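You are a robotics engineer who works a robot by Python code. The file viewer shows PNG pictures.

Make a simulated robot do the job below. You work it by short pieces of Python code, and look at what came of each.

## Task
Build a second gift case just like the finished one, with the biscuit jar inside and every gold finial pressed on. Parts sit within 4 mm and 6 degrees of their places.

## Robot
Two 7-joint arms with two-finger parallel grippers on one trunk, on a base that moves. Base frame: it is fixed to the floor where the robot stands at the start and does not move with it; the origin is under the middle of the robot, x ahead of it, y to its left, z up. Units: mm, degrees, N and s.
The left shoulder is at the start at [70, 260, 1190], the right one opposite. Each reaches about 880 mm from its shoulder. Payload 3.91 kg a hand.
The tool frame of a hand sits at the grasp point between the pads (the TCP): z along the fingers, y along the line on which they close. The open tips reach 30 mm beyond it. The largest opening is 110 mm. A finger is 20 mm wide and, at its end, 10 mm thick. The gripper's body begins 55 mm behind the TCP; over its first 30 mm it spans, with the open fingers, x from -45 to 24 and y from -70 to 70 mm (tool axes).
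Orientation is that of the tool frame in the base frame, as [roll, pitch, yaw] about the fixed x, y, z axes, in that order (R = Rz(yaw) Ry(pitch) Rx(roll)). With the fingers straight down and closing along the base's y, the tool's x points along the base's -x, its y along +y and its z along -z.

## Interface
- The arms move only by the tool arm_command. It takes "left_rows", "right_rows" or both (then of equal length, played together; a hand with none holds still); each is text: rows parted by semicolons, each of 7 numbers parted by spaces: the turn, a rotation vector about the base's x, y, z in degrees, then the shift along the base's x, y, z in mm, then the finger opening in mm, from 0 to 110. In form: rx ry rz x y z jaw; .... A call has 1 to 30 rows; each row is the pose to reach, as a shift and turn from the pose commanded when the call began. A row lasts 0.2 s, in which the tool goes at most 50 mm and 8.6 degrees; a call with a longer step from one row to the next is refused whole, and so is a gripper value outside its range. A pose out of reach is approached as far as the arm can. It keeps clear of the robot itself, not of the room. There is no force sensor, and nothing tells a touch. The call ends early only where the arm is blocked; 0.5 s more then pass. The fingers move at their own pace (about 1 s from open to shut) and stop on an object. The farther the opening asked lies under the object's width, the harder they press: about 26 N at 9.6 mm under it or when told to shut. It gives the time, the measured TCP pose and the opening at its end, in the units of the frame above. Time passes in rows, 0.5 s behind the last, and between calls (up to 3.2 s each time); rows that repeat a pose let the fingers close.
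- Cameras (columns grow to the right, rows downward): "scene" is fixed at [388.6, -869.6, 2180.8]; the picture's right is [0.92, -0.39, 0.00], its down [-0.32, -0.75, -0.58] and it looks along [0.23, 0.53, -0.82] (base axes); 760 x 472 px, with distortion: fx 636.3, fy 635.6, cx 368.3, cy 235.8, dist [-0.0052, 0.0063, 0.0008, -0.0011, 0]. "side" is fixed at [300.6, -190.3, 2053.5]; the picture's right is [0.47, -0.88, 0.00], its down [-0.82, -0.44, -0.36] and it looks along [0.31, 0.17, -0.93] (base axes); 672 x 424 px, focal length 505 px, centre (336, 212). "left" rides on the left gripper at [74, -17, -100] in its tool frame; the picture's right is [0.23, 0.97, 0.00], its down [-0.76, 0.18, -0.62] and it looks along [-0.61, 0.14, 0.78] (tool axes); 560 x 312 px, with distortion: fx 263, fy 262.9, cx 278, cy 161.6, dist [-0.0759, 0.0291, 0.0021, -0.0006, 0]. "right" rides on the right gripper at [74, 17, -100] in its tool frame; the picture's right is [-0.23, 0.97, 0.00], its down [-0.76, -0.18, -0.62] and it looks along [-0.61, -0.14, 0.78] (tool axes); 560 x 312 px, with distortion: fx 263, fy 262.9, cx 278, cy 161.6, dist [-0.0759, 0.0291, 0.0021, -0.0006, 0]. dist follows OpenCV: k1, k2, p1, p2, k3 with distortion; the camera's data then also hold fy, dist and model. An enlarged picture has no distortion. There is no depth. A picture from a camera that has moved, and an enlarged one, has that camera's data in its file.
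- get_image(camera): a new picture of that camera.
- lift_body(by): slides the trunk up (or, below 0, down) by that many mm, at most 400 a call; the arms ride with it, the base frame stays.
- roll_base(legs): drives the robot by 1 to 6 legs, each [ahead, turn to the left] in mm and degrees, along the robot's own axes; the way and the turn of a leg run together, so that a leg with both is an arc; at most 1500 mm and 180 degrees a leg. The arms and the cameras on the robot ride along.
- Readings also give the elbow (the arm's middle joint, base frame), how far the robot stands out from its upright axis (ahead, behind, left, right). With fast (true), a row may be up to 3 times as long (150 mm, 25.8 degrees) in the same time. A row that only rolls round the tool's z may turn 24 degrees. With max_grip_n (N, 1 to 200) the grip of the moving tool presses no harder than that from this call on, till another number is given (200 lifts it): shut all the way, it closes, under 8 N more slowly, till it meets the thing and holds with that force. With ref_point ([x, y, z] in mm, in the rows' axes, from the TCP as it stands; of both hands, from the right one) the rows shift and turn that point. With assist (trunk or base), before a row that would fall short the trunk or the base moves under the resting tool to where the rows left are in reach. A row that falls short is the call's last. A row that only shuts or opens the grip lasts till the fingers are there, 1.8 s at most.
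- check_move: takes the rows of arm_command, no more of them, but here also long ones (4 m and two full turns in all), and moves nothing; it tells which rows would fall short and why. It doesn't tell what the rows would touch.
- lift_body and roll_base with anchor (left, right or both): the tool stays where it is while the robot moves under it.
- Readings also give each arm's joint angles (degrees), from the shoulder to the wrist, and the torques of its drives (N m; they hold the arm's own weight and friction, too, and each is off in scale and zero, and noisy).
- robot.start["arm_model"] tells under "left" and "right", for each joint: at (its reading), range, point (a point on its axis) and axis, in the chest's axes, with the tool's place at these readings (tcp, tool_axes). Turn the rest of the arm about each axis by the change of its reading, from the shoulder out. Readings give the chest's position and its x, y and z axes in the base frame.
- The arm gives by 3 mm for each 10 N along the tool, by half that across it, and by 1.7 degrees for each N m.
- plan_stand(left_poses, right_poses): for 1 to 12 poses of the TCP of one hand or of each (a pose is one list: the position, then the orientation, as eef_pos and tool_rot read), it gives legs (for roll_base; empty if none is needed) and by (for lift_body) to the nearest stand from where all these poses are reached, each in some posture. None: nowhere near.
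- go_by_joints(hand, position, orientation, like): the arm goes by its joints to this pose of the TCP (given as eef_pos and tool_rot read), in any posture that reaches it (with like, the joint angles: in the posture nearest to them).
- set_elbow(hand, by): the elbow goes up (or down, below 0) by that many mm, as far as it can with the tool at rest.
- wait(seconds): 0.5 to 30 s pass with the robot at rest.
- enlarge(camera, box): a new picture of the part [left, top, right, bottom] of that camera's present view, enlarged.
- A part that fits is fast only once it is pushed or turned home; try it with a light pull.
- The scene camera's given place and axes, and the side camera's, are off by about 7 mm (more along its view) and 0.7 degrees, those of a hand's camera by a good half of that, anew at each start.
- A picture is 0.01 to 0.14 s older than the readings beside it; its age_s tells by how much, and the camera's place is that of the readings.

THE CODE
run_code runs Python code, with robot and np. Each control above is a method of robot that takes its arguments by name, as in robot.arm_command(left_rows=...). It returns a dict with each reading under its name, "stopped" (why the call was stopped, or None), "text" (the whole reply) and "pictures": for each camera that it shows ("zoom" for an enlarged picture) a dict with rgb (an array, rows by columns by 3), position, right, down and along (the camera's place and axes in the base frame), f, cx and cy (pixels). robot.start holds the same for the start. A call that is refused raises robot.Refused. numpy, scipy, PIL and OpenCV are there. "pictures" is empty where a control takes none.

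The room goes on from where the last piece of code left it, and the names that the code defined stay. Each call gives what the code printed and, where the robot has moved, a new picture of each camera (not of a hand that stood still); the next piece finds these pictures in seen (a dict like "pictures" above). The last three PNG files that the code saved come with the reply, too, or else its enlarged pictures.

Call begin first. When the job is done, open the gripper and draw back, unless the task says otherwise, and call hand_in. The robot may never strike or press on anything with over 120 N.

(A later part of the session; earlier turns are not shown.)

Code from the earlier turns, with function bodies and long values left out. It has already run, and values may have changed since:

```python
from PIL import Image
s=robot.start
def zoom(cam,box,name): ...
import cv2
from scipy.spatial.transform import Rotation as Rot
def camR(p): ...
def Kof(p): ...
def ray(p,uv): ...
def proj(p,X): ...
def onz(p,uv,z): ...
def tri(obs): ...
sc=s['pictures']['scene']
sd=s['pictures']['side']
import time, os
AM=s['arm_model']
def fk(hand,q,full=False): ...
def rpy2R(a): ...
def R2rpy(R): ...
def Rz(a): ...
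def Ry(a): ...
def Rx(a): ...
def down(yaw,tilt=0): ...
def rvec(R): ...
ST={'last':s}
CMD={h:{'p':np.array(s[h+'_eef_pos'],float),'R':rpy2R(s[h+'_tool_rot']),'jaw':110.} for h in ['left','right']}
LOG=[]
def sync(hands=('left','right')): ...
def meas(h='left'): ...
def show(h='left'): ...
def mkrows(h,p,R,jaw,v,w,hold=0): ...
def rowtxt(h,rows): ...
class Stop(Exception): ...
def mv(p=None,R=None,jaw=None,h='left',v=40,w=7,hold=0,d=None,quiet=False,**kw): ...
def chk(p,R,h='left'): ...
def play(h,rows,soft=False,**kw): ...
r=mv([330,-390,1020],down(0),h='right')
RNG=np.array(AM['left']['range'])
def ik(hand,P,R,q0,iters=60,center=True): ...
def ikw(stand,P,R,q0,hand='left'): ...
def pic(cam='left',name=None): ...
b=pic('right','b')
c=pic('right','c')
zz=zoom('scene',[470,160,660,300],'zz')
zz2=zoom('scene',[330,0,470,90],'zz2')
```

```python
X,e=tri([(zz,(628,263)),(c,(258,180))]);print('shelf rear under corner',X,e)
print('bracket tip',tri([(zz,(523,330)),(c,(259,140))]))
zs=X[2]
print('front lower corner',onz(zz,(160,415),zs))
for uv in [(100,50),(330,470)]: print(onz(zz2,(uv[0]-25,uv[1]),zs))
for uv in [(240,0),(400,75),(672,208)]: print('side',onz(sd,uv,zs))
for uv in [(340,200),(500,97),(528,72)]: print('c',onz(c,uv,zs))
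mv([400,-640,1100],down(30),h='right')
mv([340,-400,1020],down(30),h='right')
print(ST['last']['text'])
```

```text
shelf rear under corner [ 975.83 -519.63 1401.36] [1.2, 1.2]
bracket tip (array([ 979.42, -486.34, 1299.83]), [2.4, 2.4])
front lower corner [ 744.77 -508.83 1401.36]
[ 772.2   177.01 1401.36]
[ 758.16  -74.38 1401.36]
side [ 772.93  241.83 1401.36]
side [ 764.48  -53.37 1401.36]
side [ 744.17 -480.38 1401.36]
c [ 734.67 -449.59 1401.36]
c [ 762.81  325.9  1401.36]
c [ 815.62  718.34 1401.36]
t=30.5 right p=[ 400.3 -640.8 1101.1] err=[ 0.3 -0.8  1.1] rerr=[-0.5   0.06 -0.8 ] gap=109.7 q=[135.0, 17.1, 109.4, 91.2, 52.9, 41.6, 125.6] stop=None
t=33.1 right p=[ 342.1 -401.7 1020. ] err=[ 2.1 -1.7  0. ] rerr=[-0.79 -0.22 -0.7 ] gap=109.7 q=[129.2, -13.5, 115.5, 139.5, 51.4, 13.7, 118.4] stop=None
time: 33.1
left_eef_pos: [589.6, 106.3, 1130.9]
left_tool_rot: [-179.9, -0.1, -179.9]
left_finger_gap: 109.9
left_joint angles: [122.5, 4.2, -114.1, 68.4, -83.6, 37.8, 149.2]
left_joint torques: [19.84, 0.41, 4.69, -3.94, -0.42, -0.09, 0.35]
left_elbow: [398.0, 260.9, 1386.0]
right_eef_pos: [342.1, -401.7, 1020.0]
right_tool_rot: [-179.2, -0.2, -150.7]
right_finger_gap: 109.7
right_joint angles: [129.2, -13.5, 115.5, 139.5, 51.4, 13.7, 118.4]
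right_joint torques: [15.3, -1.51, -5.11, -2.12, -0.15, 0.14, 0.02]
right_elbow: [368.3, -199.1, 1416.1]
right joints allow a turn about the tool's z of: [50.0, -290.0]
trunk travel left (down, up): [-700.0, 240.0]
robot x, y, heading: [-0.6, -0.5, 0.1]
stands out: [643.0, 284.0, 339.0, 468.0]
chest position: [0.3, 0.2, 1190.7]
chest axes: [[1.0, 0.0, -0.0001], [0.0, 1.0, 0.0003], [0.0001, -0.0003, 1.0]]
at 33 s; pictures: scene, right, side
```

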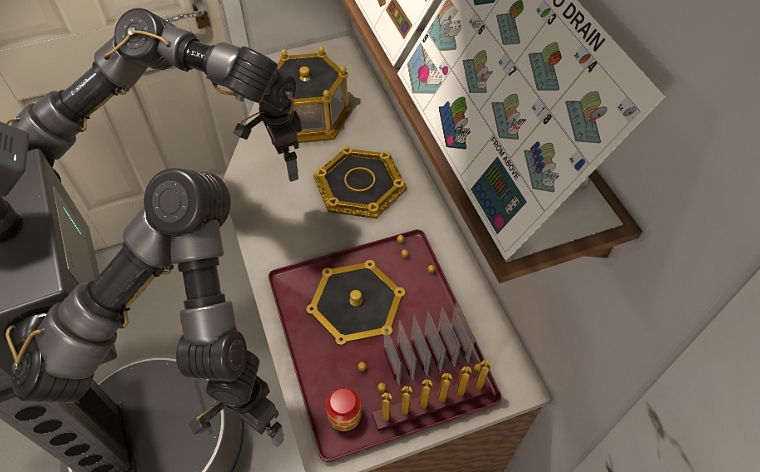

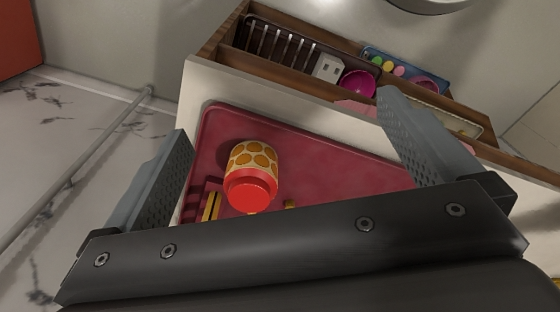

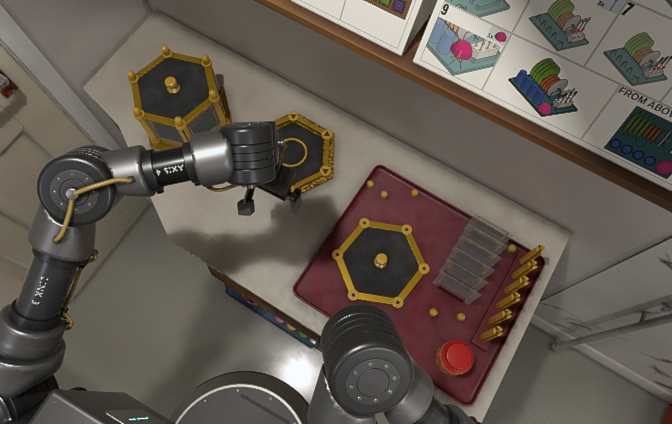

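```python
def roll(legs,**kw):
    r=robot.roll_base(legs=legs,**kw);ST['last']=r;sync()
    print('roll',r['robot x, y, heading'],r['stopped'],r['stands out'])
    if r['stopped']: print(r['text']);raise Stop(r['stopped'])
    return r
def lift(by,**kw):
    r=robot.lift_body(by=by,**kw);ST['last']=r;sync();print('chest',r['chest position'],r['stopped']);return r
def armpts(h='left'):
    r=ST['last'];P,R,pts,axs=fk(h,r[h+'_joint angles'],True)
    A=np.array(r['chest axes']).T;c=np.array(r['chest position'])
    return pts@A.T+c
def shelfgap():
    pts=armpts();out=[]
    for a,b,rad in [(pts[3],pts[3],80),(pts[3],pts[5],60)]:
        d=[]
        for t in np.linspace(0,1,8):
            X=a+(b-a)*t;xe=745+(X[1]+500)*0.04
            d.append(np.hypot(max(xe-X[0],0),max(1398-X[2],0))-rad)
        out.append(round(min(d)))
    return out
def show(h='left'):
    r=ST['last'];p,R=meas(h)
    print(f"t={r['time']} {h} p={p} err={p-CMD[h]['p']} rerr={rvec(R@CMD[h]['R'].T)} gap={r[h+'_finger_gap']} q={np.round(r[h+'_joint angles']).astype(int)} el={np.round(r[h+'_elbow']).astype(int)} cz={r['chest position'][2]} shelf={shelfgap()}")
mv([560,106,1160],down(-30))
lift(-70)
roll([[100,0],[0,-93]])
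show();print(ST['last']['text'])
```

```text
t=34.6 left p=[ 558.9  105.8 1157.7] err=[-1.1 -0.2 -2.3] rerr=[ 0.17 -0.1  -0.3 ] gap=109.9 q=[ 133    5 -124   81  -70   46  131] el=[ 361  268 1435] cz=1188.9 shelf=[337, 157]
chest [-0.8, 0.6, 1121.0] None
roll [99.1, -0.2, -92.2] None [610.0, 284.0, 345.0, 468.0]
t=41.3 left p=[ 189.1 -561.2 1087.9] err=[0. 0. 0.] rerr=[0. 0. 0.] gap=109.9 q=[ 133    5 -124   81  -69   47  132] el=[ 354 -367 1370] cz=1120.2 shelf=[314, 334]
time: 41.3
left_eef_pos: [189.1, -561.2, 1087.9]
left_tool_rot: [179.9, 0.0, 57.8]
left_finger_gap: 109.9
left_joint angles: [133.1, 5.0, -124.1, 81.1, -68.8, 46.6, 131.5]
left_joint torques: [18.86, 1.18, 4.29, -5.34, -0.3, -0.12, 0.31]
left_elbow: [354.5, -367.4, 1369.7]
right_eef_pos: [-312.0, -329.1, 950.7]
right_tool_rot: [-179.4, -0.2, 117.2]
right_finger_gap: 109.7
right_joint angles: [129.3, -13.4, 115.6, 139.6, 51.3, 13.6, 118.4]
right_joint torques: [15.32, -1.3, -5.3, -1.95, -0.26, 0.04, 0.01]
right_elbow: [-109.5, -361.9, 1349.3]
trunk travel left (down, up): [-631.0, 309.0]
robot x, y, heading: [99.1, -0.2, -92.2]
stands out: [610.0, 284.0, 345.0, 468.0]
chest position: [101.3, -0.2, 1120.2]
chest axes: [[-0.0335, -0.9994, -0.0002], [0.9994, -0.0335, -0.0004], [0.0004, -0.0002, 1.0]]
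at 41 s; pictures: scene, right, left, side
```

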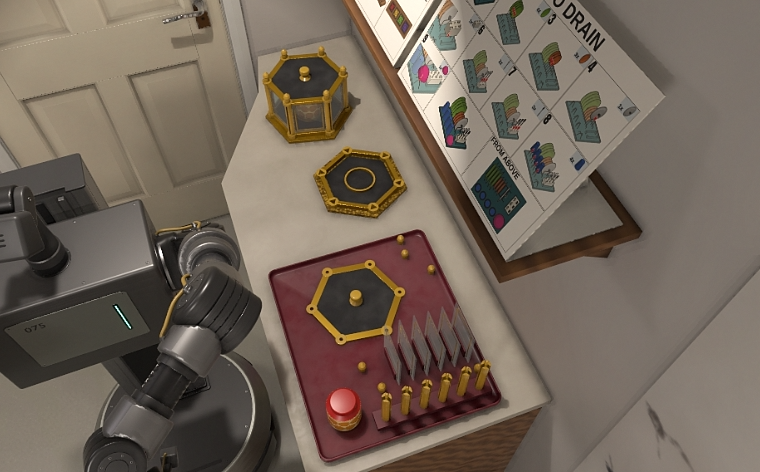

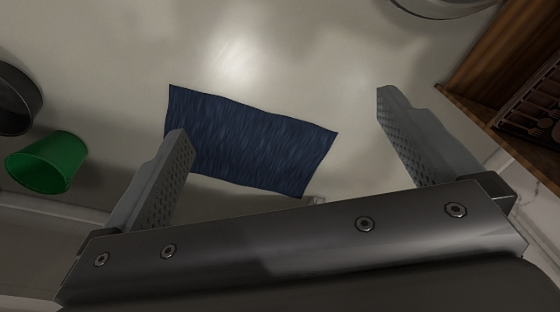

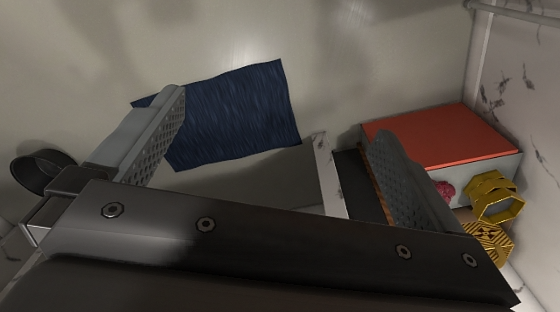

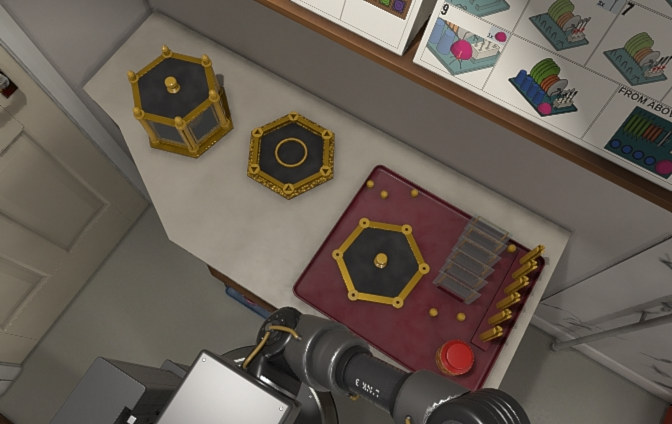

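```python
import pickle
REF={}
def zoomq(cam,box):
    return robot.enlarge(camera=cam,box=[float(x) for x in box])['pictures']['zoom']
def zat(cam,X,mag=6,name=None):
    p=s['pictures'][cam] if cam in('scene','side') else pic(cam)
    u,v=proj(p,X)[0];H,W=p['rgb'].shape[:2];w=W/mag/2;h=H/mag/2
    u=min(max(u,w),W-w);v=min(max(v,h),H-h)
    z=zoomq(cam,[u-w,v-h,u+w,v+h])
    if name: Image.fromarray(z['rgb']).save(name+'.png')
    return z
for nm,X in [('base',(820,222,808)),('lid',(680,-130,785)),('fin',(860,-20,800)),('posts',(720,-440,900)),('panes',(760,-310,860)),('fin2',(620,-340,800))]:
    for cam in ['scene','side']: REF[nm,cam]=zat(cam,X,6)
REF['ref','scene']=zoom('scene',[250,42,366,148],'r1')
REF['ref2','scene']=zat('scene',(790,450,870),7,'r2')
REF['ref','side']=zat('side',(760,510,880),6,'r3')
```

```text
r1 (473, 760, 3) {'position': array([ 388.6, -869.6, 2180.8]), 'right': array([ 0.92, -0.39,  0.  ]), 'down': array([-0.32, -0.75, -0.58]), 'along': array([ 0.23,  0.53, -0.82]), 'f': 2828.3, 'cx': 647.8, 'cy': 863.4, 'age_s': 0.055}
at 41 s; pictures: r1.png, r2.png, r3.png
```

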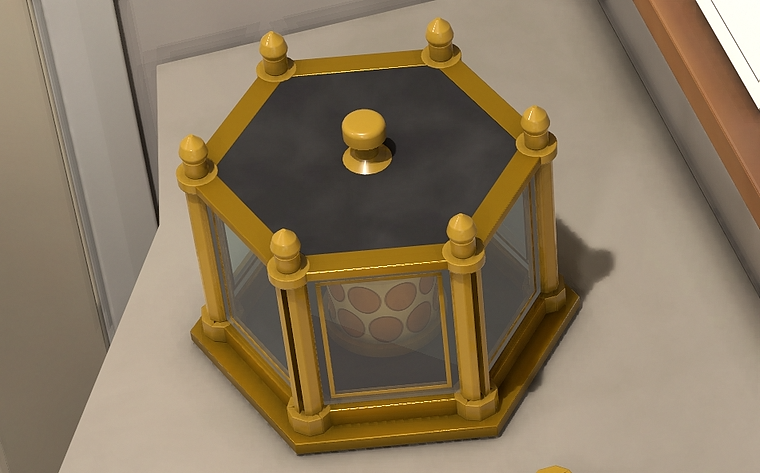

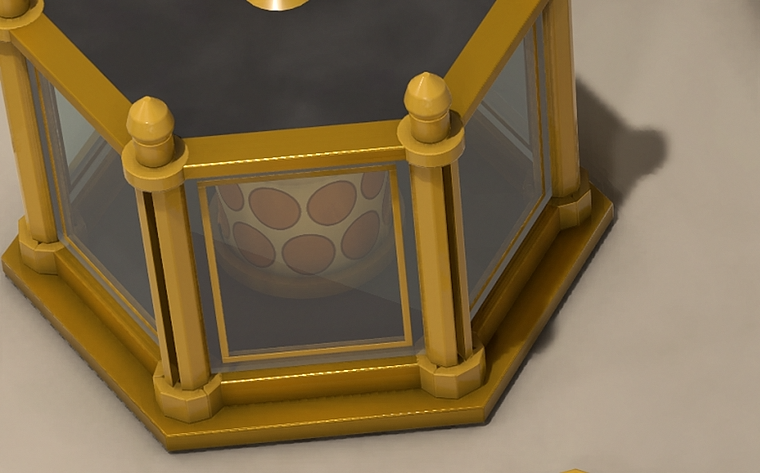

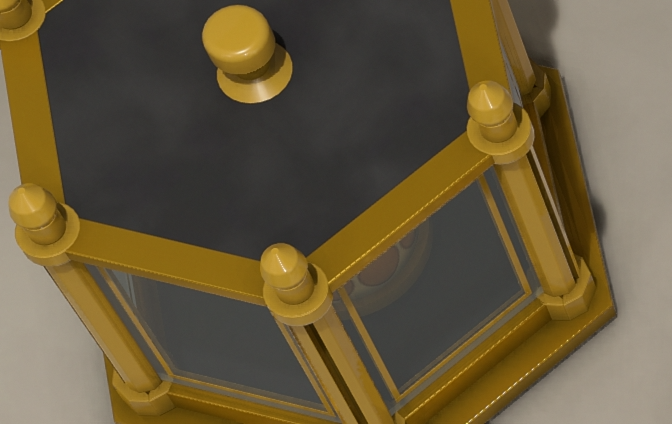

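```python
mv([420,-520,1070],down(-94))
mv([640,-350,1040],down(-94))
p=pic('left')
za=zat('left',(653,-438,925),4,'a')
zb=zat('left',(700,-441,860),2.5,'b')
```

```text
t=43.1 left p=[ 421.3 -519.5 1071.5] err=[1.3 0.5 1.5] rerr=[ 0.01  0.1  -0.  ] gap=109.9 q=[ 139   36 -130  100  -76   36  143] el=[ 557 -307 1351] cz=1120.2 shelf=[125, 145]
STOPPED None ['left hand out of reach, approached as far as the arm can: row 5 (row 5: joint 3, 5 at its end (1 is at the shoulder); short by 19.0 mm and 0.0 degrees)']
t=44.6 left p=[ 561.9 -412.7 1048.5] err=[-78.1 -62.7   8.5] rerr=[ 0.19 -0.11 -0.  ] gap=109.9 q=[ 158   58 -146  115  -84   30  130] el=[ 667 -192 1313] cz=1120.2 shelf=[47, 67]
Traceback (most recent call last):
  File "code13", line 3, in <module>
    mv([640,-350,1040],down(-94))
    ~~^^^^^^^^^^^^^^^^^^^^^^^^^^^
  File "code6", line 48, in mv
    r=play(h,mkrows(h,p,R,jaw,v,w,hold),**kw)
  File "code7", line 13, in play
    if not soft: raise Stop(str(r['stopped'])+str(bad))
                 ^^^^^^^^^^^^^^^^^^^^^^^^^^^^^^^^^^^^^^
Stop: None['left hand out of reach, approached as far as the arm can: row 5 (row 5: joint 3, 5 at its end (1 is at the shoulder); short by 19.0 mm and 0.0 degrees)']
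at 45 s; pictures: scene, left, side
```

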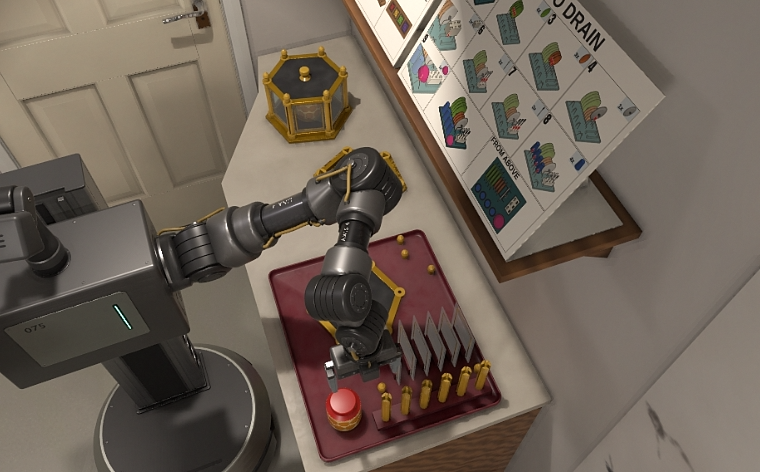

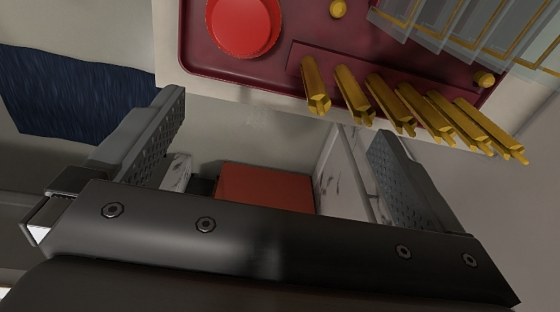

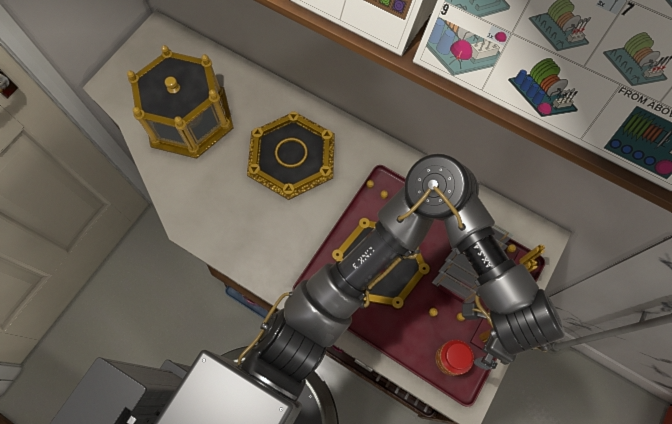

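```python
za=zoomq('left',[285,50,385,125]);Image.fromarray(za['rgb']).save('a.png')
def margin(q): return float(np.min(np.minimum(q-RNG[:,0],RNG[:,1]-q)[:6]))
def bestq(P,R):  # chest frame
    best=(-99,None,None)
    for q0 in ([0,125,0,90,0,30,60],[20,125,-30,100,-30,30,60],[-20,125,40,100,30,30,60]):
        q,e,el=ik('left',P,R,q0,iters=40)
        if e<1 and q[1]>95 and margin(q)>best[0]: best=(margin(q),q,el)
    return best
for z in [800,930,1060]:
    print('tcp z',z)
    for ah in [-300,-150,0,150,300]:
        row=[]
        for lat in [170,250,350,450,560]:
            m,q,el=bestq(np.array([70+ah,260+lat,z-1120.]),down(-40 if ah>=0 else 0))
            row.append('%3d'%m+('(%4d)'%q[6] if q is not None else '      '))
        print(ah,row)
```

```text
tcp z 800
-300 ['-99      ', '-99      ', '  0(  42)', '  3(  31)', '  8(  15)']
-150 ['-99      ', '  7(  59)', ' 11(  63)', ' 14(  58)', ' 26(  46)']
0 ['-99      ', '  0(  55)', ' 18(  46)', ' 26(  39)', ' 35(  32)']
150 ['-99      ', '  7(  84)', ' 24(  65)', ' 36(  51)', ' 41(  36)']
300 [' 13( 107)', ' 21(  91)', ' 27(  73)', ' 22(  60)', '-99      ']
tcp z 930
-300 ['-99      ', '-99      ', '  0(  50)', '  0(  38)', ' 20(  18)']
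-150 ['-99      ', '  2(  55)', '-99      ', '  2(  57)', ' 17(  45)']
0 ['-99      ', '-99      ', '  7(  48)', ' 12(  35)', ' 22(  26)']
150 ['-99      ', '  1(  88)', ' 20(  66)', ' 23(  50)', ' 28(  38)']
300 [' 12( 109)', ' 22(  92)', ' 25(  73)', ' 26(  55)', ' 22(  57)']
tcp z 1060
-300 ['-99      ', '-99      ', '-99      ', '-99      ', ' 18(  22)']
-150 ['-99      ', '-99      ', '-99      ', '-99      ', ' 12(  37)']
0 ['-99      ', '-99      ', '-99      ', '  4(  27)', ' 16(  10)']
150 ['-99      ', '  6(  85)', ' 10(  61)', ' 12(  43)', ' 18(  26)']
300 [' 14( 105)', ' 14(  87)', ' 13(  67)', ' 13(  49)', ' 15(  47)']
at 45 s; pictures: a.png
```

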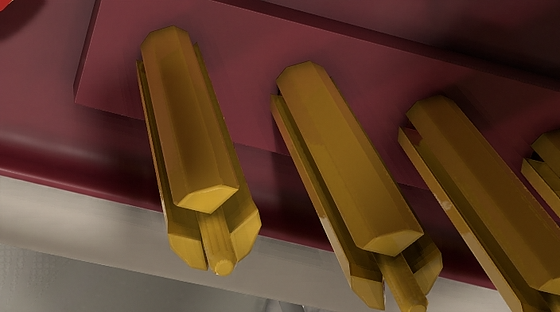

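```python
def chestT():
    r=ST['last'];return np.array(r['chest axes']).T,np.array(r['chest position'])
mv([540,-430,1090],down(-94))
A,c0=chestT()
P=np.array([600,-400,1090.]);R=down(-94)
m,q,el=bestq(A.T@(P-c0),A.T@R);print(m,q,A@el+c0)
qa=np.array(ST['last']['left_joint angles'])
for t in np.linspace(0,1,11):
    Pp,Rr,pts,axs=fk('left',qa+(q-qa)*t,True)
    print(np.round(t,1),np.round(A@Pp+c0),np.round(A@pts[5]+c0),np.round(A@pts[3]+c0))
```

```text
t=45.6 left p=[ 541.2 -429.2 1091.2] err=[1.2 0.8 1.2] rerr=[-0.11 -0.19  0.  ] gap=109.9 q=[ 158   51 -143  110  -84   36  130] el=[ 639 -202 1344] cz=1118.8 shelf=[50, 70]
11.342132956271485 [ -6.52 135.66   5.8  110.48 -67.69  40.54 121.85] [ 619.44 -149.08 1385.73]
0.0 [ 540. -430. 1090.] [ 540. -429. 1280.] [ 639. -204. 1342.]
0.1 [ 503. -438. 1030.] [ 544. -451. 1215.] [ 669. -235. 1272.]
0.2 [ 487. -431.  986.] [ 565. -451. 1158.] [ 695. -233. 1204.]
0.3 [ 495. -416.  956.] [ 600. -432. 1113.] [ 716. -203. 1152.]
0.4 [ 523. -395.  938.] [ 644. -398. 1085.] [ 731. -154. 1124.]
0.5 [ 566. -368.  936.] [ 687. -354. 1082.] [ 738. -100. 1128.]
0.6 [ 612. -340.  952.] [ 719. -314. 1107.] [ 736.  -54. 1161.]
0.7 [ 649. -323.  987.] [ 732. -291. 1155.] [ 722.  -31. 1218.]
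0.8 [ 664. -325. 1033.] [ 718. -298. 1214.] [ 698.  -39. 1284.]
0.9 [ 649. -353. 1074.] [ 674. -338. 1262.] [ 664.  -80. 1345.]
1.0 [ 600. -400. 1090.] [ 600. -400. 1280.] [ 619. -149. 1386.]
at 46 s; pictures: scene, left, side
```

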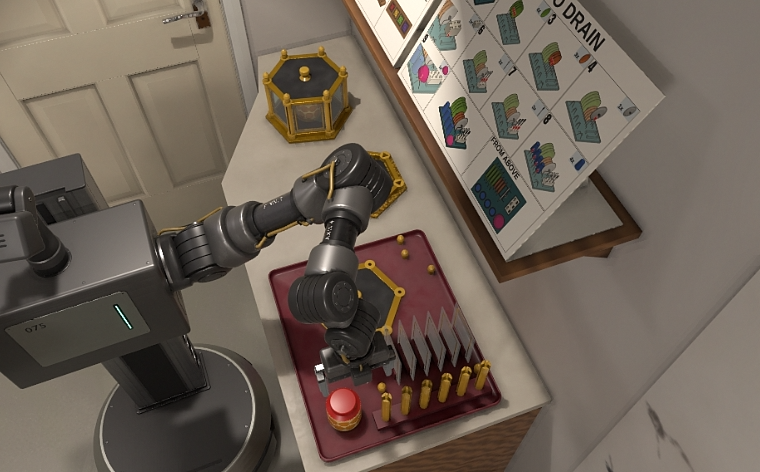

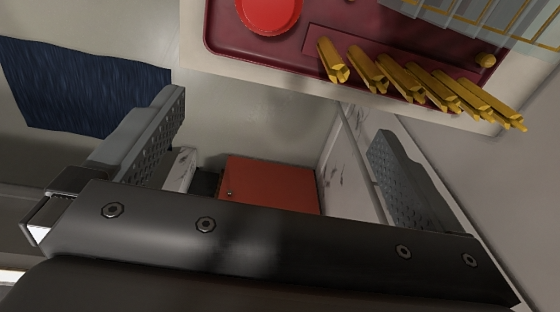

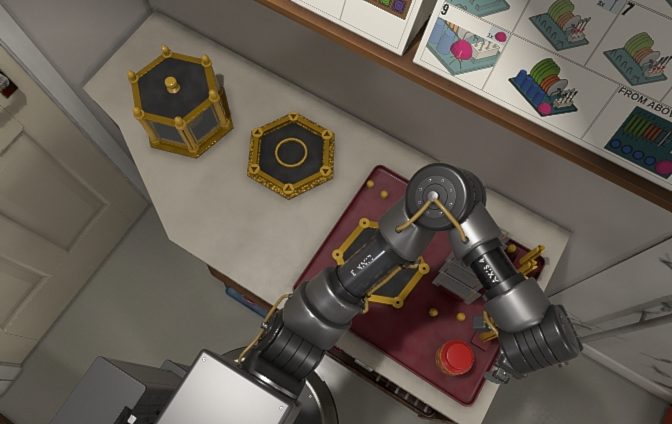

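```python
mv([-340,-340,1000],down(40),h='right')
mv([-380,-340,1020],down(140,15),h='right')
a=pic('right','a')
mv([-340,-340,1000],down(40),h='right')
mv([-320,-330,960],down(-62),h='right')
```

```text
t=49.6 right p=[-340.4 -339.6 1000. ] err=[-0.4  0.4  0. ] rerr=[-0.15 -0.13  0.2 ] gap=109.7 q=[136 -11 113 133  50  24  16] el=[-124 -334 1382] cz=1121.7 shelf=[48, 68]
t=53.1 right p=[-380.8 -339.1 1019.8] err=[-0.8  0.9 -0.2] rerr=[-0.01  0.14  0.23] gap=109.7 q=[130 -17 108 127  45  31 -81] el=[ -89 -354 1352] cz=1120.6 shelf=[49, 69]
t=56.4 right p=[-340.9 -339.2  999.2] err=[-0.9  0.8 -0.8] rerr=[-0.28  0.02  0.  ] gap=109.7 q=[136 -11 114 133  49  24  17] el=[-129 -334 1382] cz=1121.1 shelf=[49, 69]
t=59.8 right p=[-321.1 -330.2  958.8] err=[-1.1 -0.2 -1.2] rerr=[-0.27  0.08  0.2 ] gap=109.7 q=[130 -12 114 138  51  16 117] el=[-120 -359 1355] cz=1120.4 shelf=[50, 70]
at 60 s; pictures: scene, right, side, a.png
```

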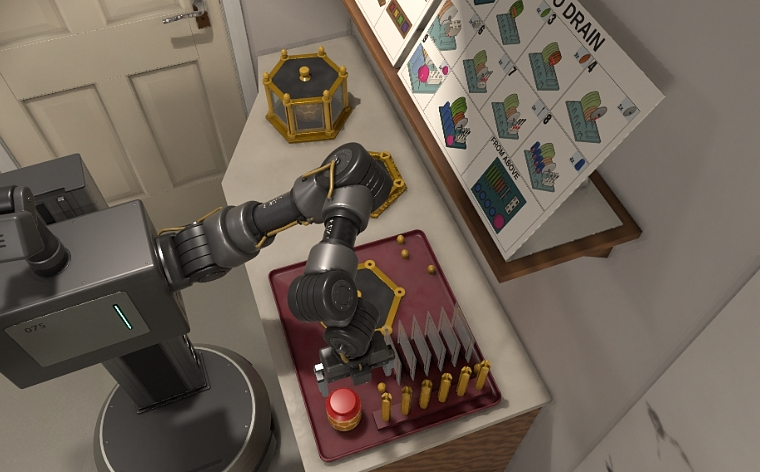

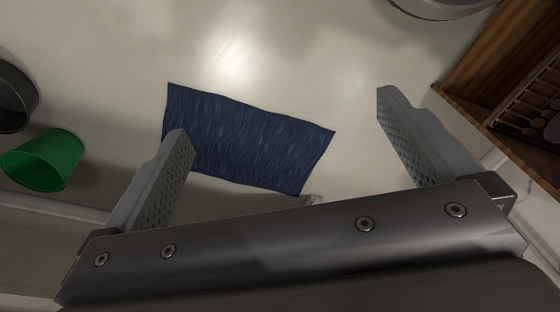

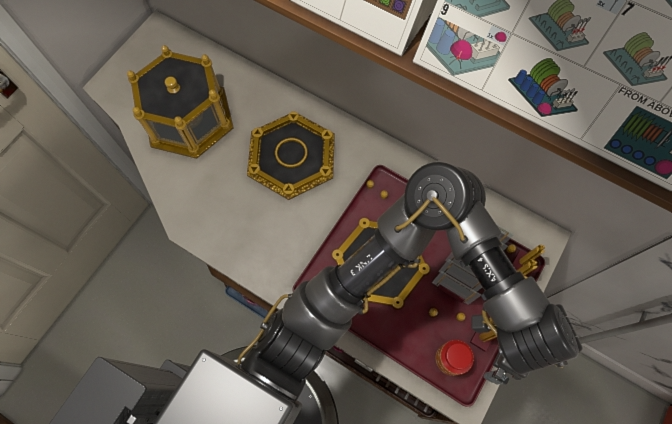

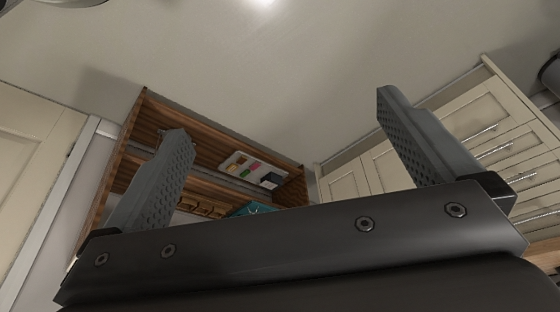

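```python
for uv in [(143,87),(302,166),(100,118),(480,62),(320,165)]: print(onz(a,uv,0))
roll([[0,-55]])
A,c0=chestT()
Pc=np.array([300,560,-90.]);Rc=down(0)
m,q,el=bestq(Pc,Rc);print(m,q,A@el+c0,A@Pc+c0)
try:
    r=robot.go_by_joints(hand='left',position=list(A@Pc+c0),orientation=list(R2rpy(down(ST['last']['robot x, y, heading'][2]))),like=list(q))
    ST['last']=r;sync();show();print(r['text'][:300])
except robot.Refused as e: print(e)
```

```text
[-324.29  588.08    0.  ]
[-1447.52   664.32     0.  ]
[-186.78  930.74    0.  ]
[-1614.68  -509.27     0.  ]
[-1551.     583.21     0.  ]
roll [99.5, -1.1, -146.6] None [467.0, 284.0, 630.0, 476.0]
16.705839081460454 [  9.41 130.29 -17.03 120.9  -63.5   30.96 118.74] [ 357.4  -497.15 1359.04] [ 160.19 -633.53 1029.69]
t=68.1 left p=[ 160.  -635.  1028.9] err=[0. 0. 0.] rerr=[0. 0. 0.] gap=109.9 q=[ 10 129 -16 120 -65  31 118] el=[ 360 -498 1356] cz=1120.9 shelf=[308, 328]
time: 68.1
left_eef_pos: [160.0, -635.0, 1028.9]
left_tool_rot: [-179.9, 0.0, 33.5]
left_finger_gap: 109.9
left_joint angles: [9.5, 129.3, -16.5, 120.5, -64.8, 30.7, 118.2]
left_joint torques: [7.57, 11.43, 5.03, -4.13, -0.44, 0.05, 0.23]
left_elbow: [359.9, -498.4, 1355.9]
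right_eef_pos: [-412.7, 1
at 68 s; pictures: scene, right, left, side
```

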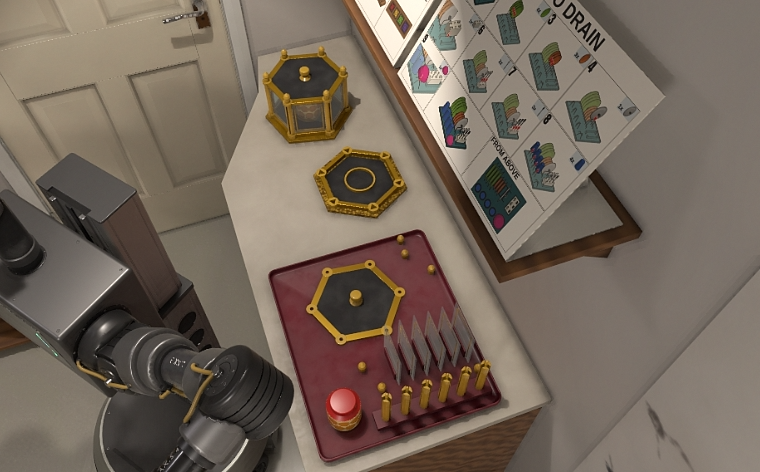

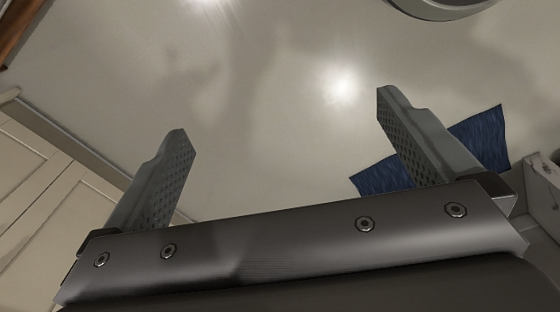

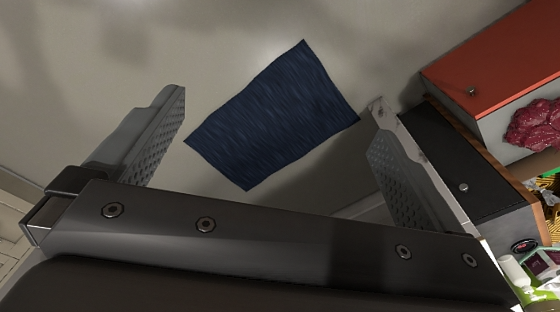

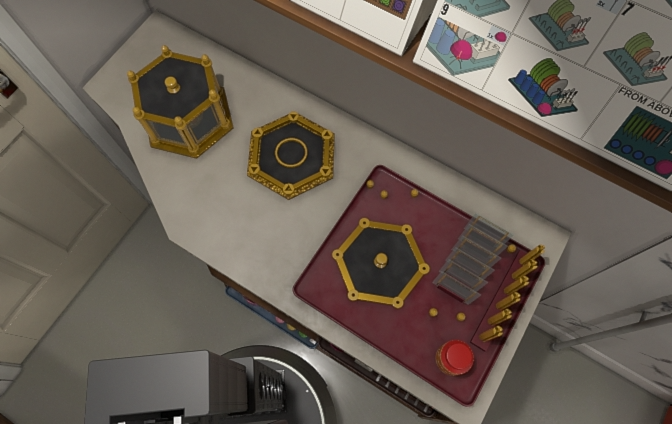

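```python
def basepose():
    r=ST['last'];x,y,h=r['robot x, y, heading'];A=np.array(r['chest axes'])
    h2=np.degrees(np.arctan2(A[0,1],A[0,0]));c=r['chest position']
    return (x+c[0])/2,(y+c[1])/2,(h+h2)/2
def go_y(yt):
    x,y,h=basepose();xt=105+0.045*yt
    dx,dy=xt-x,yt-y;L=np.hypot(dx,dy)
    if abs(dy)<15: return
    hd=np.degrees(np.arctan2(dy,dx)) if dy<0 else np.degrees(np.arctan2(-dy,-dx))
    hd=float(np.clip(hd,-96,-89.5))
    legs=[]
    if abs(hd-h)>1.0: legs.append([0,hd-h])
    legs.append([L if dy<0 else -L,0])
    return roll(legs)
mv(d=[0,0,20])
roll([[0,53.6]])
go_y(430)
show()
mv([780,200,980],down(-94))
p=pic('left')
za=zat('left',(822,222,808),1.6,'a')
zb=zat('left',(812,110,808),6,'b')
zc=zat('left',(721,171,808),6,'c')
```

```text
t=68.8 left p=[ 160.3 -633.1 1050.4] err=[0.3 1.9 1.5] rerr=[-0.06  0.08 -0.  ] gap=109.9 q=[ 10 132 -16 119 -66  34 117] el=[ 358 -488 1366] cz=1120.9 shelf=[309, 329]
roll [103.0, -1.2, -92.2] None [443.0, 284.0, 632.0, 476.0]
roll [119.2, 432.6, -92.3] None [445.0, 284.0, 632.0, 477.0]
t=74.8 left p=[ 666.9  106.5 1049.3] err=[0. 0. 0.] rerr=[0. 0. 0.] gap=109.9 q=[ 10 131 -15 119 -66  34 117] el=[ 663  353 1366] cz=1120.9 shelf=[38, 58]
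t=76.5 left p=[780.4 201.4 980. ] err=[0.4 1.4 0. ] rerr=[-0.1   0.01  0.1 ] gap=109.9 q=[ 27 128 -48 110 -64  26  91] el=[ 693  417 1320] cz=1120.9 shelf=[40, 60]
at 76 s; pictures: scene, right, left, side, a.png, b.png, c.png
```

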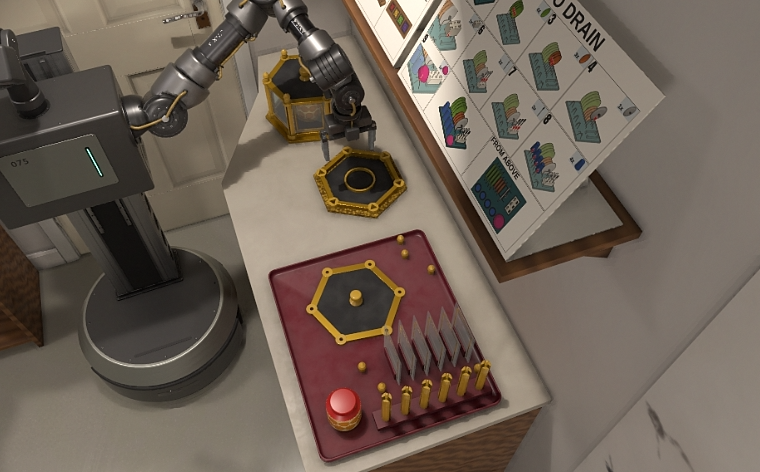

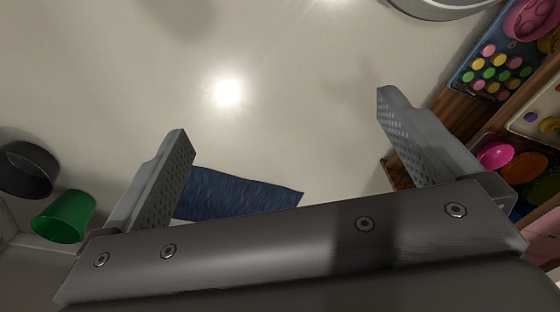

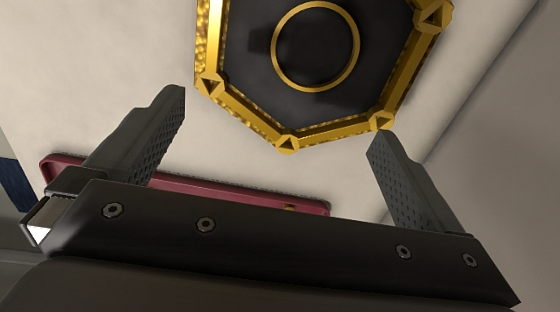

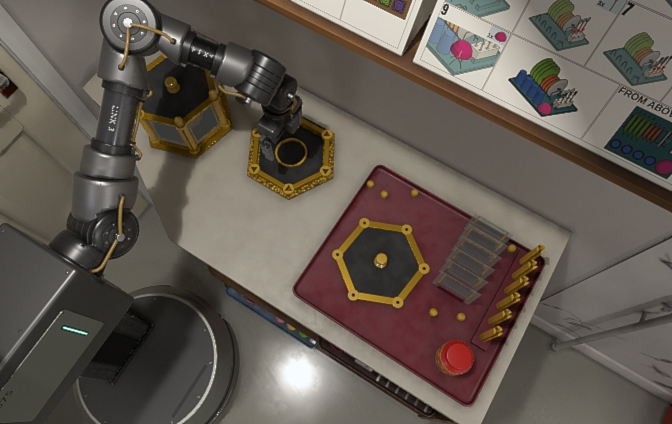

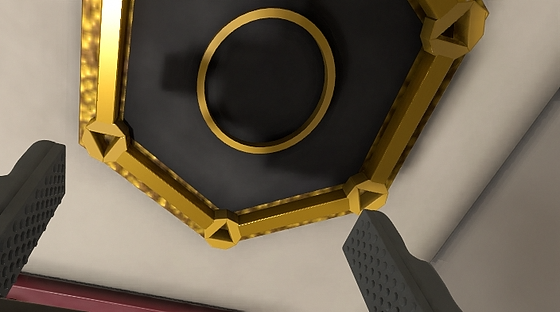

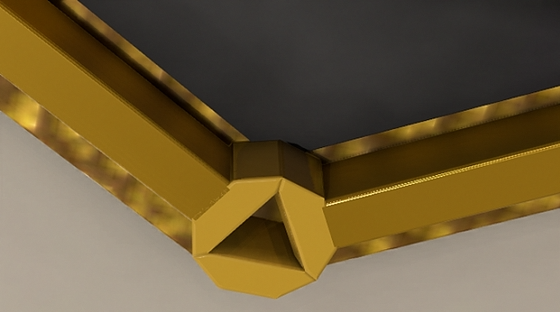

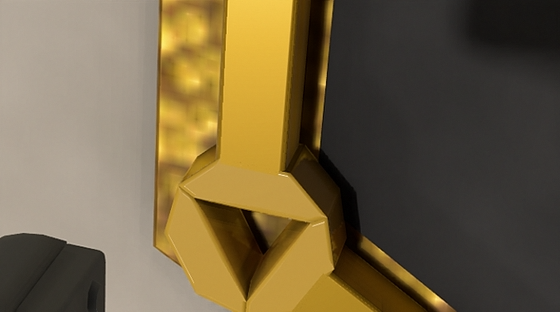

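```python
LC0=np.array([74.,-17,-100])
_al=-np.array([74.,-17,0]);
p0=s['pictures']['left'];Rt0=rpy2R(s['left_tool_rot'])
def campose_tool(p):
    P,R=meas();return R.T@(np.array(p['position'])-P), camR(p)@R
print(campose_tool(p))
mv([760,120,1020],down(-94))
go_y(160)
mv([690,-70,980],down(-94))
t0=time.time();p=pic('left');print(time.time()-t0, campose_tool(p))
LIDH=np.array([[589.7,-213.2,784],[700.1,-234.9,784],[774.5,-149.8,784]])
lc=LIDH[0]+LIDH[2]-LIDH[1];print(lc)
t0=time.time()
za=zat('left',LIDH[1],6,'a');print(time.time()-t0)
zb=zat('left',lc+[0,0,15],4,'b')
print(p['position'],za['position'],p['right'],za['right'].tolist())
```

```text
(array([  73.22,  -15.73, -101.53]), array([[ 0.23,  0.97, -0.  ],
       [-0.76,  0.18, -0.62],
       [-0.61,  0.14,  0.78]]))
t=77.6 left p=[ 758.7  122.4 1021.5] err=[-1.3  2.4  1.5] rerr=[0.  0.  0.1] gap=109.9 q=[ 11 127 -27 105 -67  32  97] el=[ 686  355 1337] cz=1121.0 shelf=[30, 50]
roll [107.0, 163.2, -92.2] None [443.0, 284.0, 722.0, 477.0]
t=81.4 left p=[689.8 -70.  980.3] err=[-0.2  0.   0.3] rerr=[0.  0.  0.1] gap=109.9 q=[ 30 128 -42 127 -65  22 108] el=[ 678  160 1320] cz=1121.7 shelf=[41, 61]
0.6977179050445557 (array([  72.89,  -15.79, -101.2 ]), array([[ 0.23,  0.97, -0.  ],
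       [-0.76,  0.18, -0.62],
       [-0.61,  0.14,  0.78]]))
[ 664.1 -128.1  784. ]
1.610086441040039
[ 679.     3.8 1081.5] [ 679.     3.8 1081.5] [0.99 0.16 0.  ] [0.9868, 0.162, 0.0002]
at 81 s; pictures: scene, right, left, side, a.png, b.png
```

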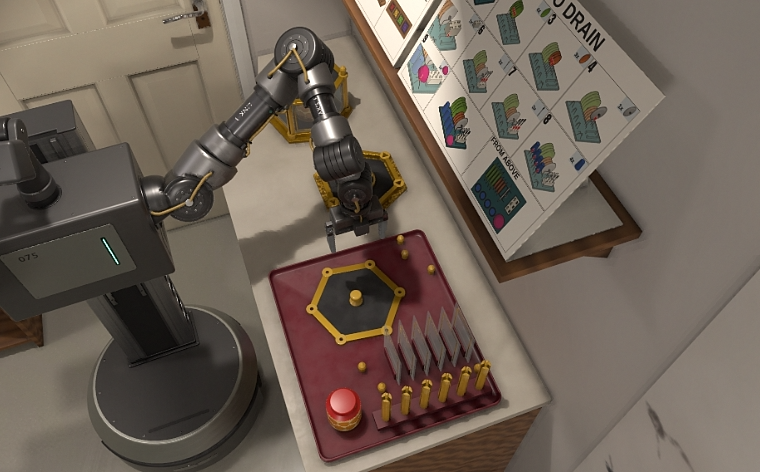

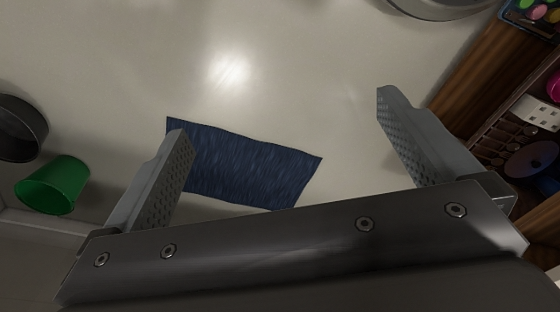

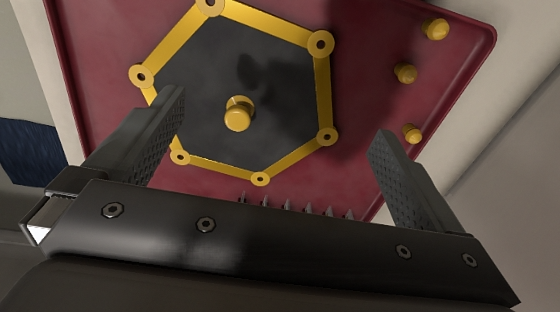

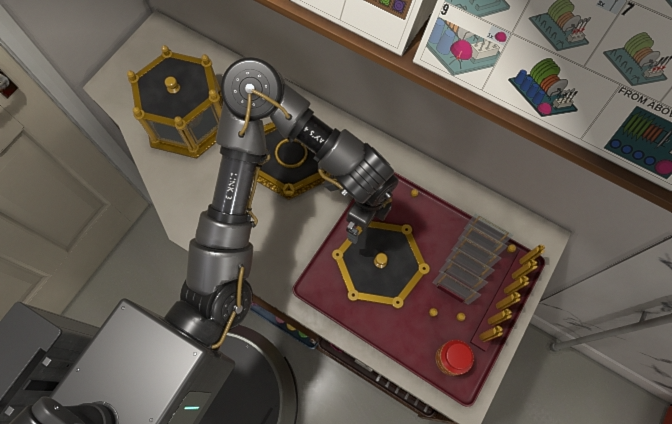

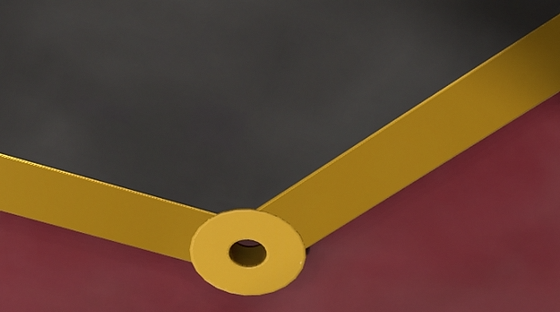

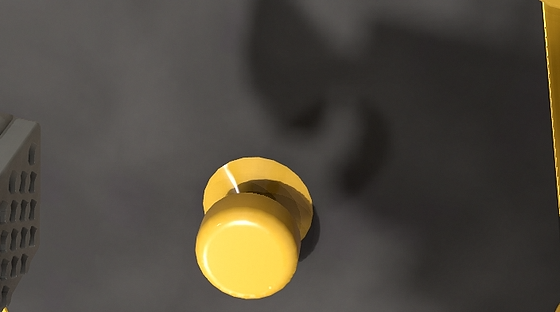

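```python
from scipy import ndimage as ndi
def goldmask(im):
    im=im.astype(float);r,g,b=im[...,0],im[...,1],im[...,2]
    return (r>110)&(g>0.6*r)&(b<0.62*g)
def samp(img,uv): return ndi.map_coordinates(img,[uv[...,1],uv[...,0]],order=1,mode='nearest')
def findhole(z,X,r=4.2):
    u=proj(z,X)[0];rp=z['f']*r/np.linalg.norm(np.array(z['position'])-X)
    lum=z['rgb'].astype(float)[...,:2].mean(2);gm=goldmask(z['rgb'])
    H,W=lum.shape
    if not gm.any(): return None
    thr=0.68*np.percentile(lum[gm],70)
    lab,n=ndi.label(~gm|(lum<thr));best=None
    for i,sl in enumerate(ndi.find_objects(lab)):
        m=lab[sl]==i+1;A=m.sum()
        if not(0.35*np.pi*rp**2<A<2.2*np.pi*rp**2):continue
        if sl[0].start==0 or sl[1].start==0 or sl[0].stop==H or sl[1].stop==W: continue
        cy,cx=ndi.center_of_mass(m);c=np.array([cx+sl[1].start,cy+sl[0].start]);d=np.linalg.norm(c-u)
        if d<9*rp and(best is None or d<best[0]):best=(d,c)
    if best is None:return None
    c=best[1];g=ndi.gaussian_filter(lum,0.8)
    an=np.linspace(0,2*np.pi,48,endpoint=False);D=np.c_[np.cos(an),np.sin(an)];rr=np.arange(0.5*rp,1.7*rp,0.25)
    pr=samp(g,c+D[:,None,:]*rr[None,:,None]);gr=np.gradient(pr,axis=1)
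    pts=c+D*rr[gr.argmax(1)][:,None]
    for it in range(3):
        (ex,ey),(a,b),th=cv2.fitEllipse(pts.astype(np.float32))
        t=np.radians(th);q=(pts-[ex,ey])@np.array([[np.cos(t),-np.sin(t)],[np.sin(t),np.cos(t)]])
        e=np.abs(np.hypot(q[:,0]/(a/2),q[:,1]/(b/2))-1)*rp
        pts=pts[e<max(0.6,2.5*np.median(e))]
    if len(pts)<28 or np.median(e)>0.8:return None
    return np.array([ex,ey]),max(a,b)/2/rp*r
# body outline in the left picture
def free_px(uv,gap_open=True):
    u,v=uv
    if u<8 or u>552 or v<8: return False
    return v<178+(u-95)*0.148-6
LC=np.array([664.1,-128.1,784]);LA=np.degrees(np.arctan2(-234.9+128.1,700.1-664.1))
def hexpts(c,a,R=113): return np.array([c+R*np.array([np.cos(t),np.sin(t),0]) for t in np.radians(a+60*np.arange(6))])
VIEWS=[]
def lidview():
    p=pic('left');obs={}
    for k,X in enumerate(hexpts(LC,LA)):
        uv=proj(p,X)[0]
        if not free_px(uv):continue
        u=min(max(uv[0],47),513);v=min(max(uv[1],26),286)
        z=zoomq('left',[u-46.6,v-26,u+46.6,v+26]);f=findhole(z,X)
        if f is not None: obs[k]=((f[0][0]-z['cx'])/z['f'],(f[0][1]-z['cy'])/z['f'],f[1])
    P,R=meas();r=ST['last']
    VIEWS.append(dict(P=P,R=R,cp=CMD['left']['p'].copy(),cR=CMD['left']['R'].copy(),pos=np.array(p['position']),cam=camR(p),obs=obs,q=r['left_joint angles'],chest=chestT()))
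    print(len(obs),[round(o[2],2) for o in obs.values()],campose_tool(p)[0])
def lookpose(yaw,tilt,h,c=LC,ang=24):
    R=down(yaw,tilt);a=np.radians(ang+tilt)
    cam=c+np.array([0,0,h])-h*np.tan(a)*np.array([np.cos(np.radians(yaw)),np.sin(np.radians(yaw)),0])
    return cam-R@LC0,R
lidview()
for yaw,tilt,h in [(-94,-15,310),(-94,15,270),(-130,0,300),(-170,-10,300),(-200,10,270),(-240,0,290)]:
    P,R=lookpose(yaw,tilt,h);mv(P,R);lidview()
```

```text
5 [np.float64(4.56), np.float64(4.83), np.float64(5.79), np.float64(6.37), np.float64(5.11)] [  72.89  -15.79 -101.2 ]
t=83.0 left p=[ 681.2 -126.7  979.5] err=[-0.1  -0.91  1.25] rerr=[ 0.19 -0.21  0.25] gap=109.9 q=[ -4 128 -17 116 -69  31 111] el=[ 667   29 1346] cz=1121.3 shelf=[33, 53]
5 [np.float64(4.69), np.float64(4.96), np.float64(6.13), np.float64(6.43), np.float64(5.23)] [  73.56  -16.85 -101.52]
t=85.3 left p=[689.7  -8.1 974.8] err=[ 0.18  0.2  -1.76] rerr=[ 0.2  -0.01 -0.  ] gap=109.9 q=[ 53 141 -65 134 -54  18  96] el=[ 636  288 1296] cz=1121.3 shelf=[94, 114]
3 [np.float64(4.47), np.float64(4.69), np.float64(4.91)] [  74.75  -18.01 -102.6 ]
t=87.0 left p=[715.4 -93.1 983. ] err=[-0.01  0.3  -1.  ] rerr=[0.41 0.18 0.1 ] gap=109.9 q=[ 24 127 -39 120 -64  24  67] el=[ 682  135 1326] cz=1121.3 shelf=[36, 56]
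3 [np.float64(4.62), np.float64(5.36), np.float64(6.5)] [  73.26  -16.57 -102.63]
t=88.7 left p=[ 686.  -140.2  972.7] err=[-0.05  1.29  0.03] rerr=[ 0.15 -0.28 -0.18] gap=109.9 q=[  5 126 -21 126 -64  14  43] el=[ 674   66 1339] cz=1121.4 shelf=[29, 49]
3 [np.float64(5.25), np.float64(4.84), np.float64(4.62)] [  73.78  -16.52 -100.7 ]
t=90.3 left p=[ 744.3 -174.3  967.5] err=[-0.32  1.2  -0.87] rerr=[-0.19  0.07  0.03] gap=109.9 q=[ -4 123 -24  96 -60  40 -10] el=[ 687   30 1315] cz=1121.4 shelf=[35, 55]
4 [np.float64(5.52), np.float64(5.13), np.float64(4.52), np.float64(4.7)] [  73.95  -17.94 -102.46]
t=92.1 left p=[ 676.7 -183.4  975.1] err=[-0.24  0.93  1.1 ] rerr=[-0.14  0.04 -0.  ] gap=109.9 q=[ -1 128 -20 116 -54  25 -30] el=[ 668   36 1345] cz=1121.2 shelf=[32, 52]
3 [np.float64(4.75), np.float64(4.71), np.float64(5.58)] [  73.83  -17.8  -100.8 ]
at 92 s; pictures: scene, left, side, 140_zoom.png, 141_zoom.png, 142_zoom.png
```

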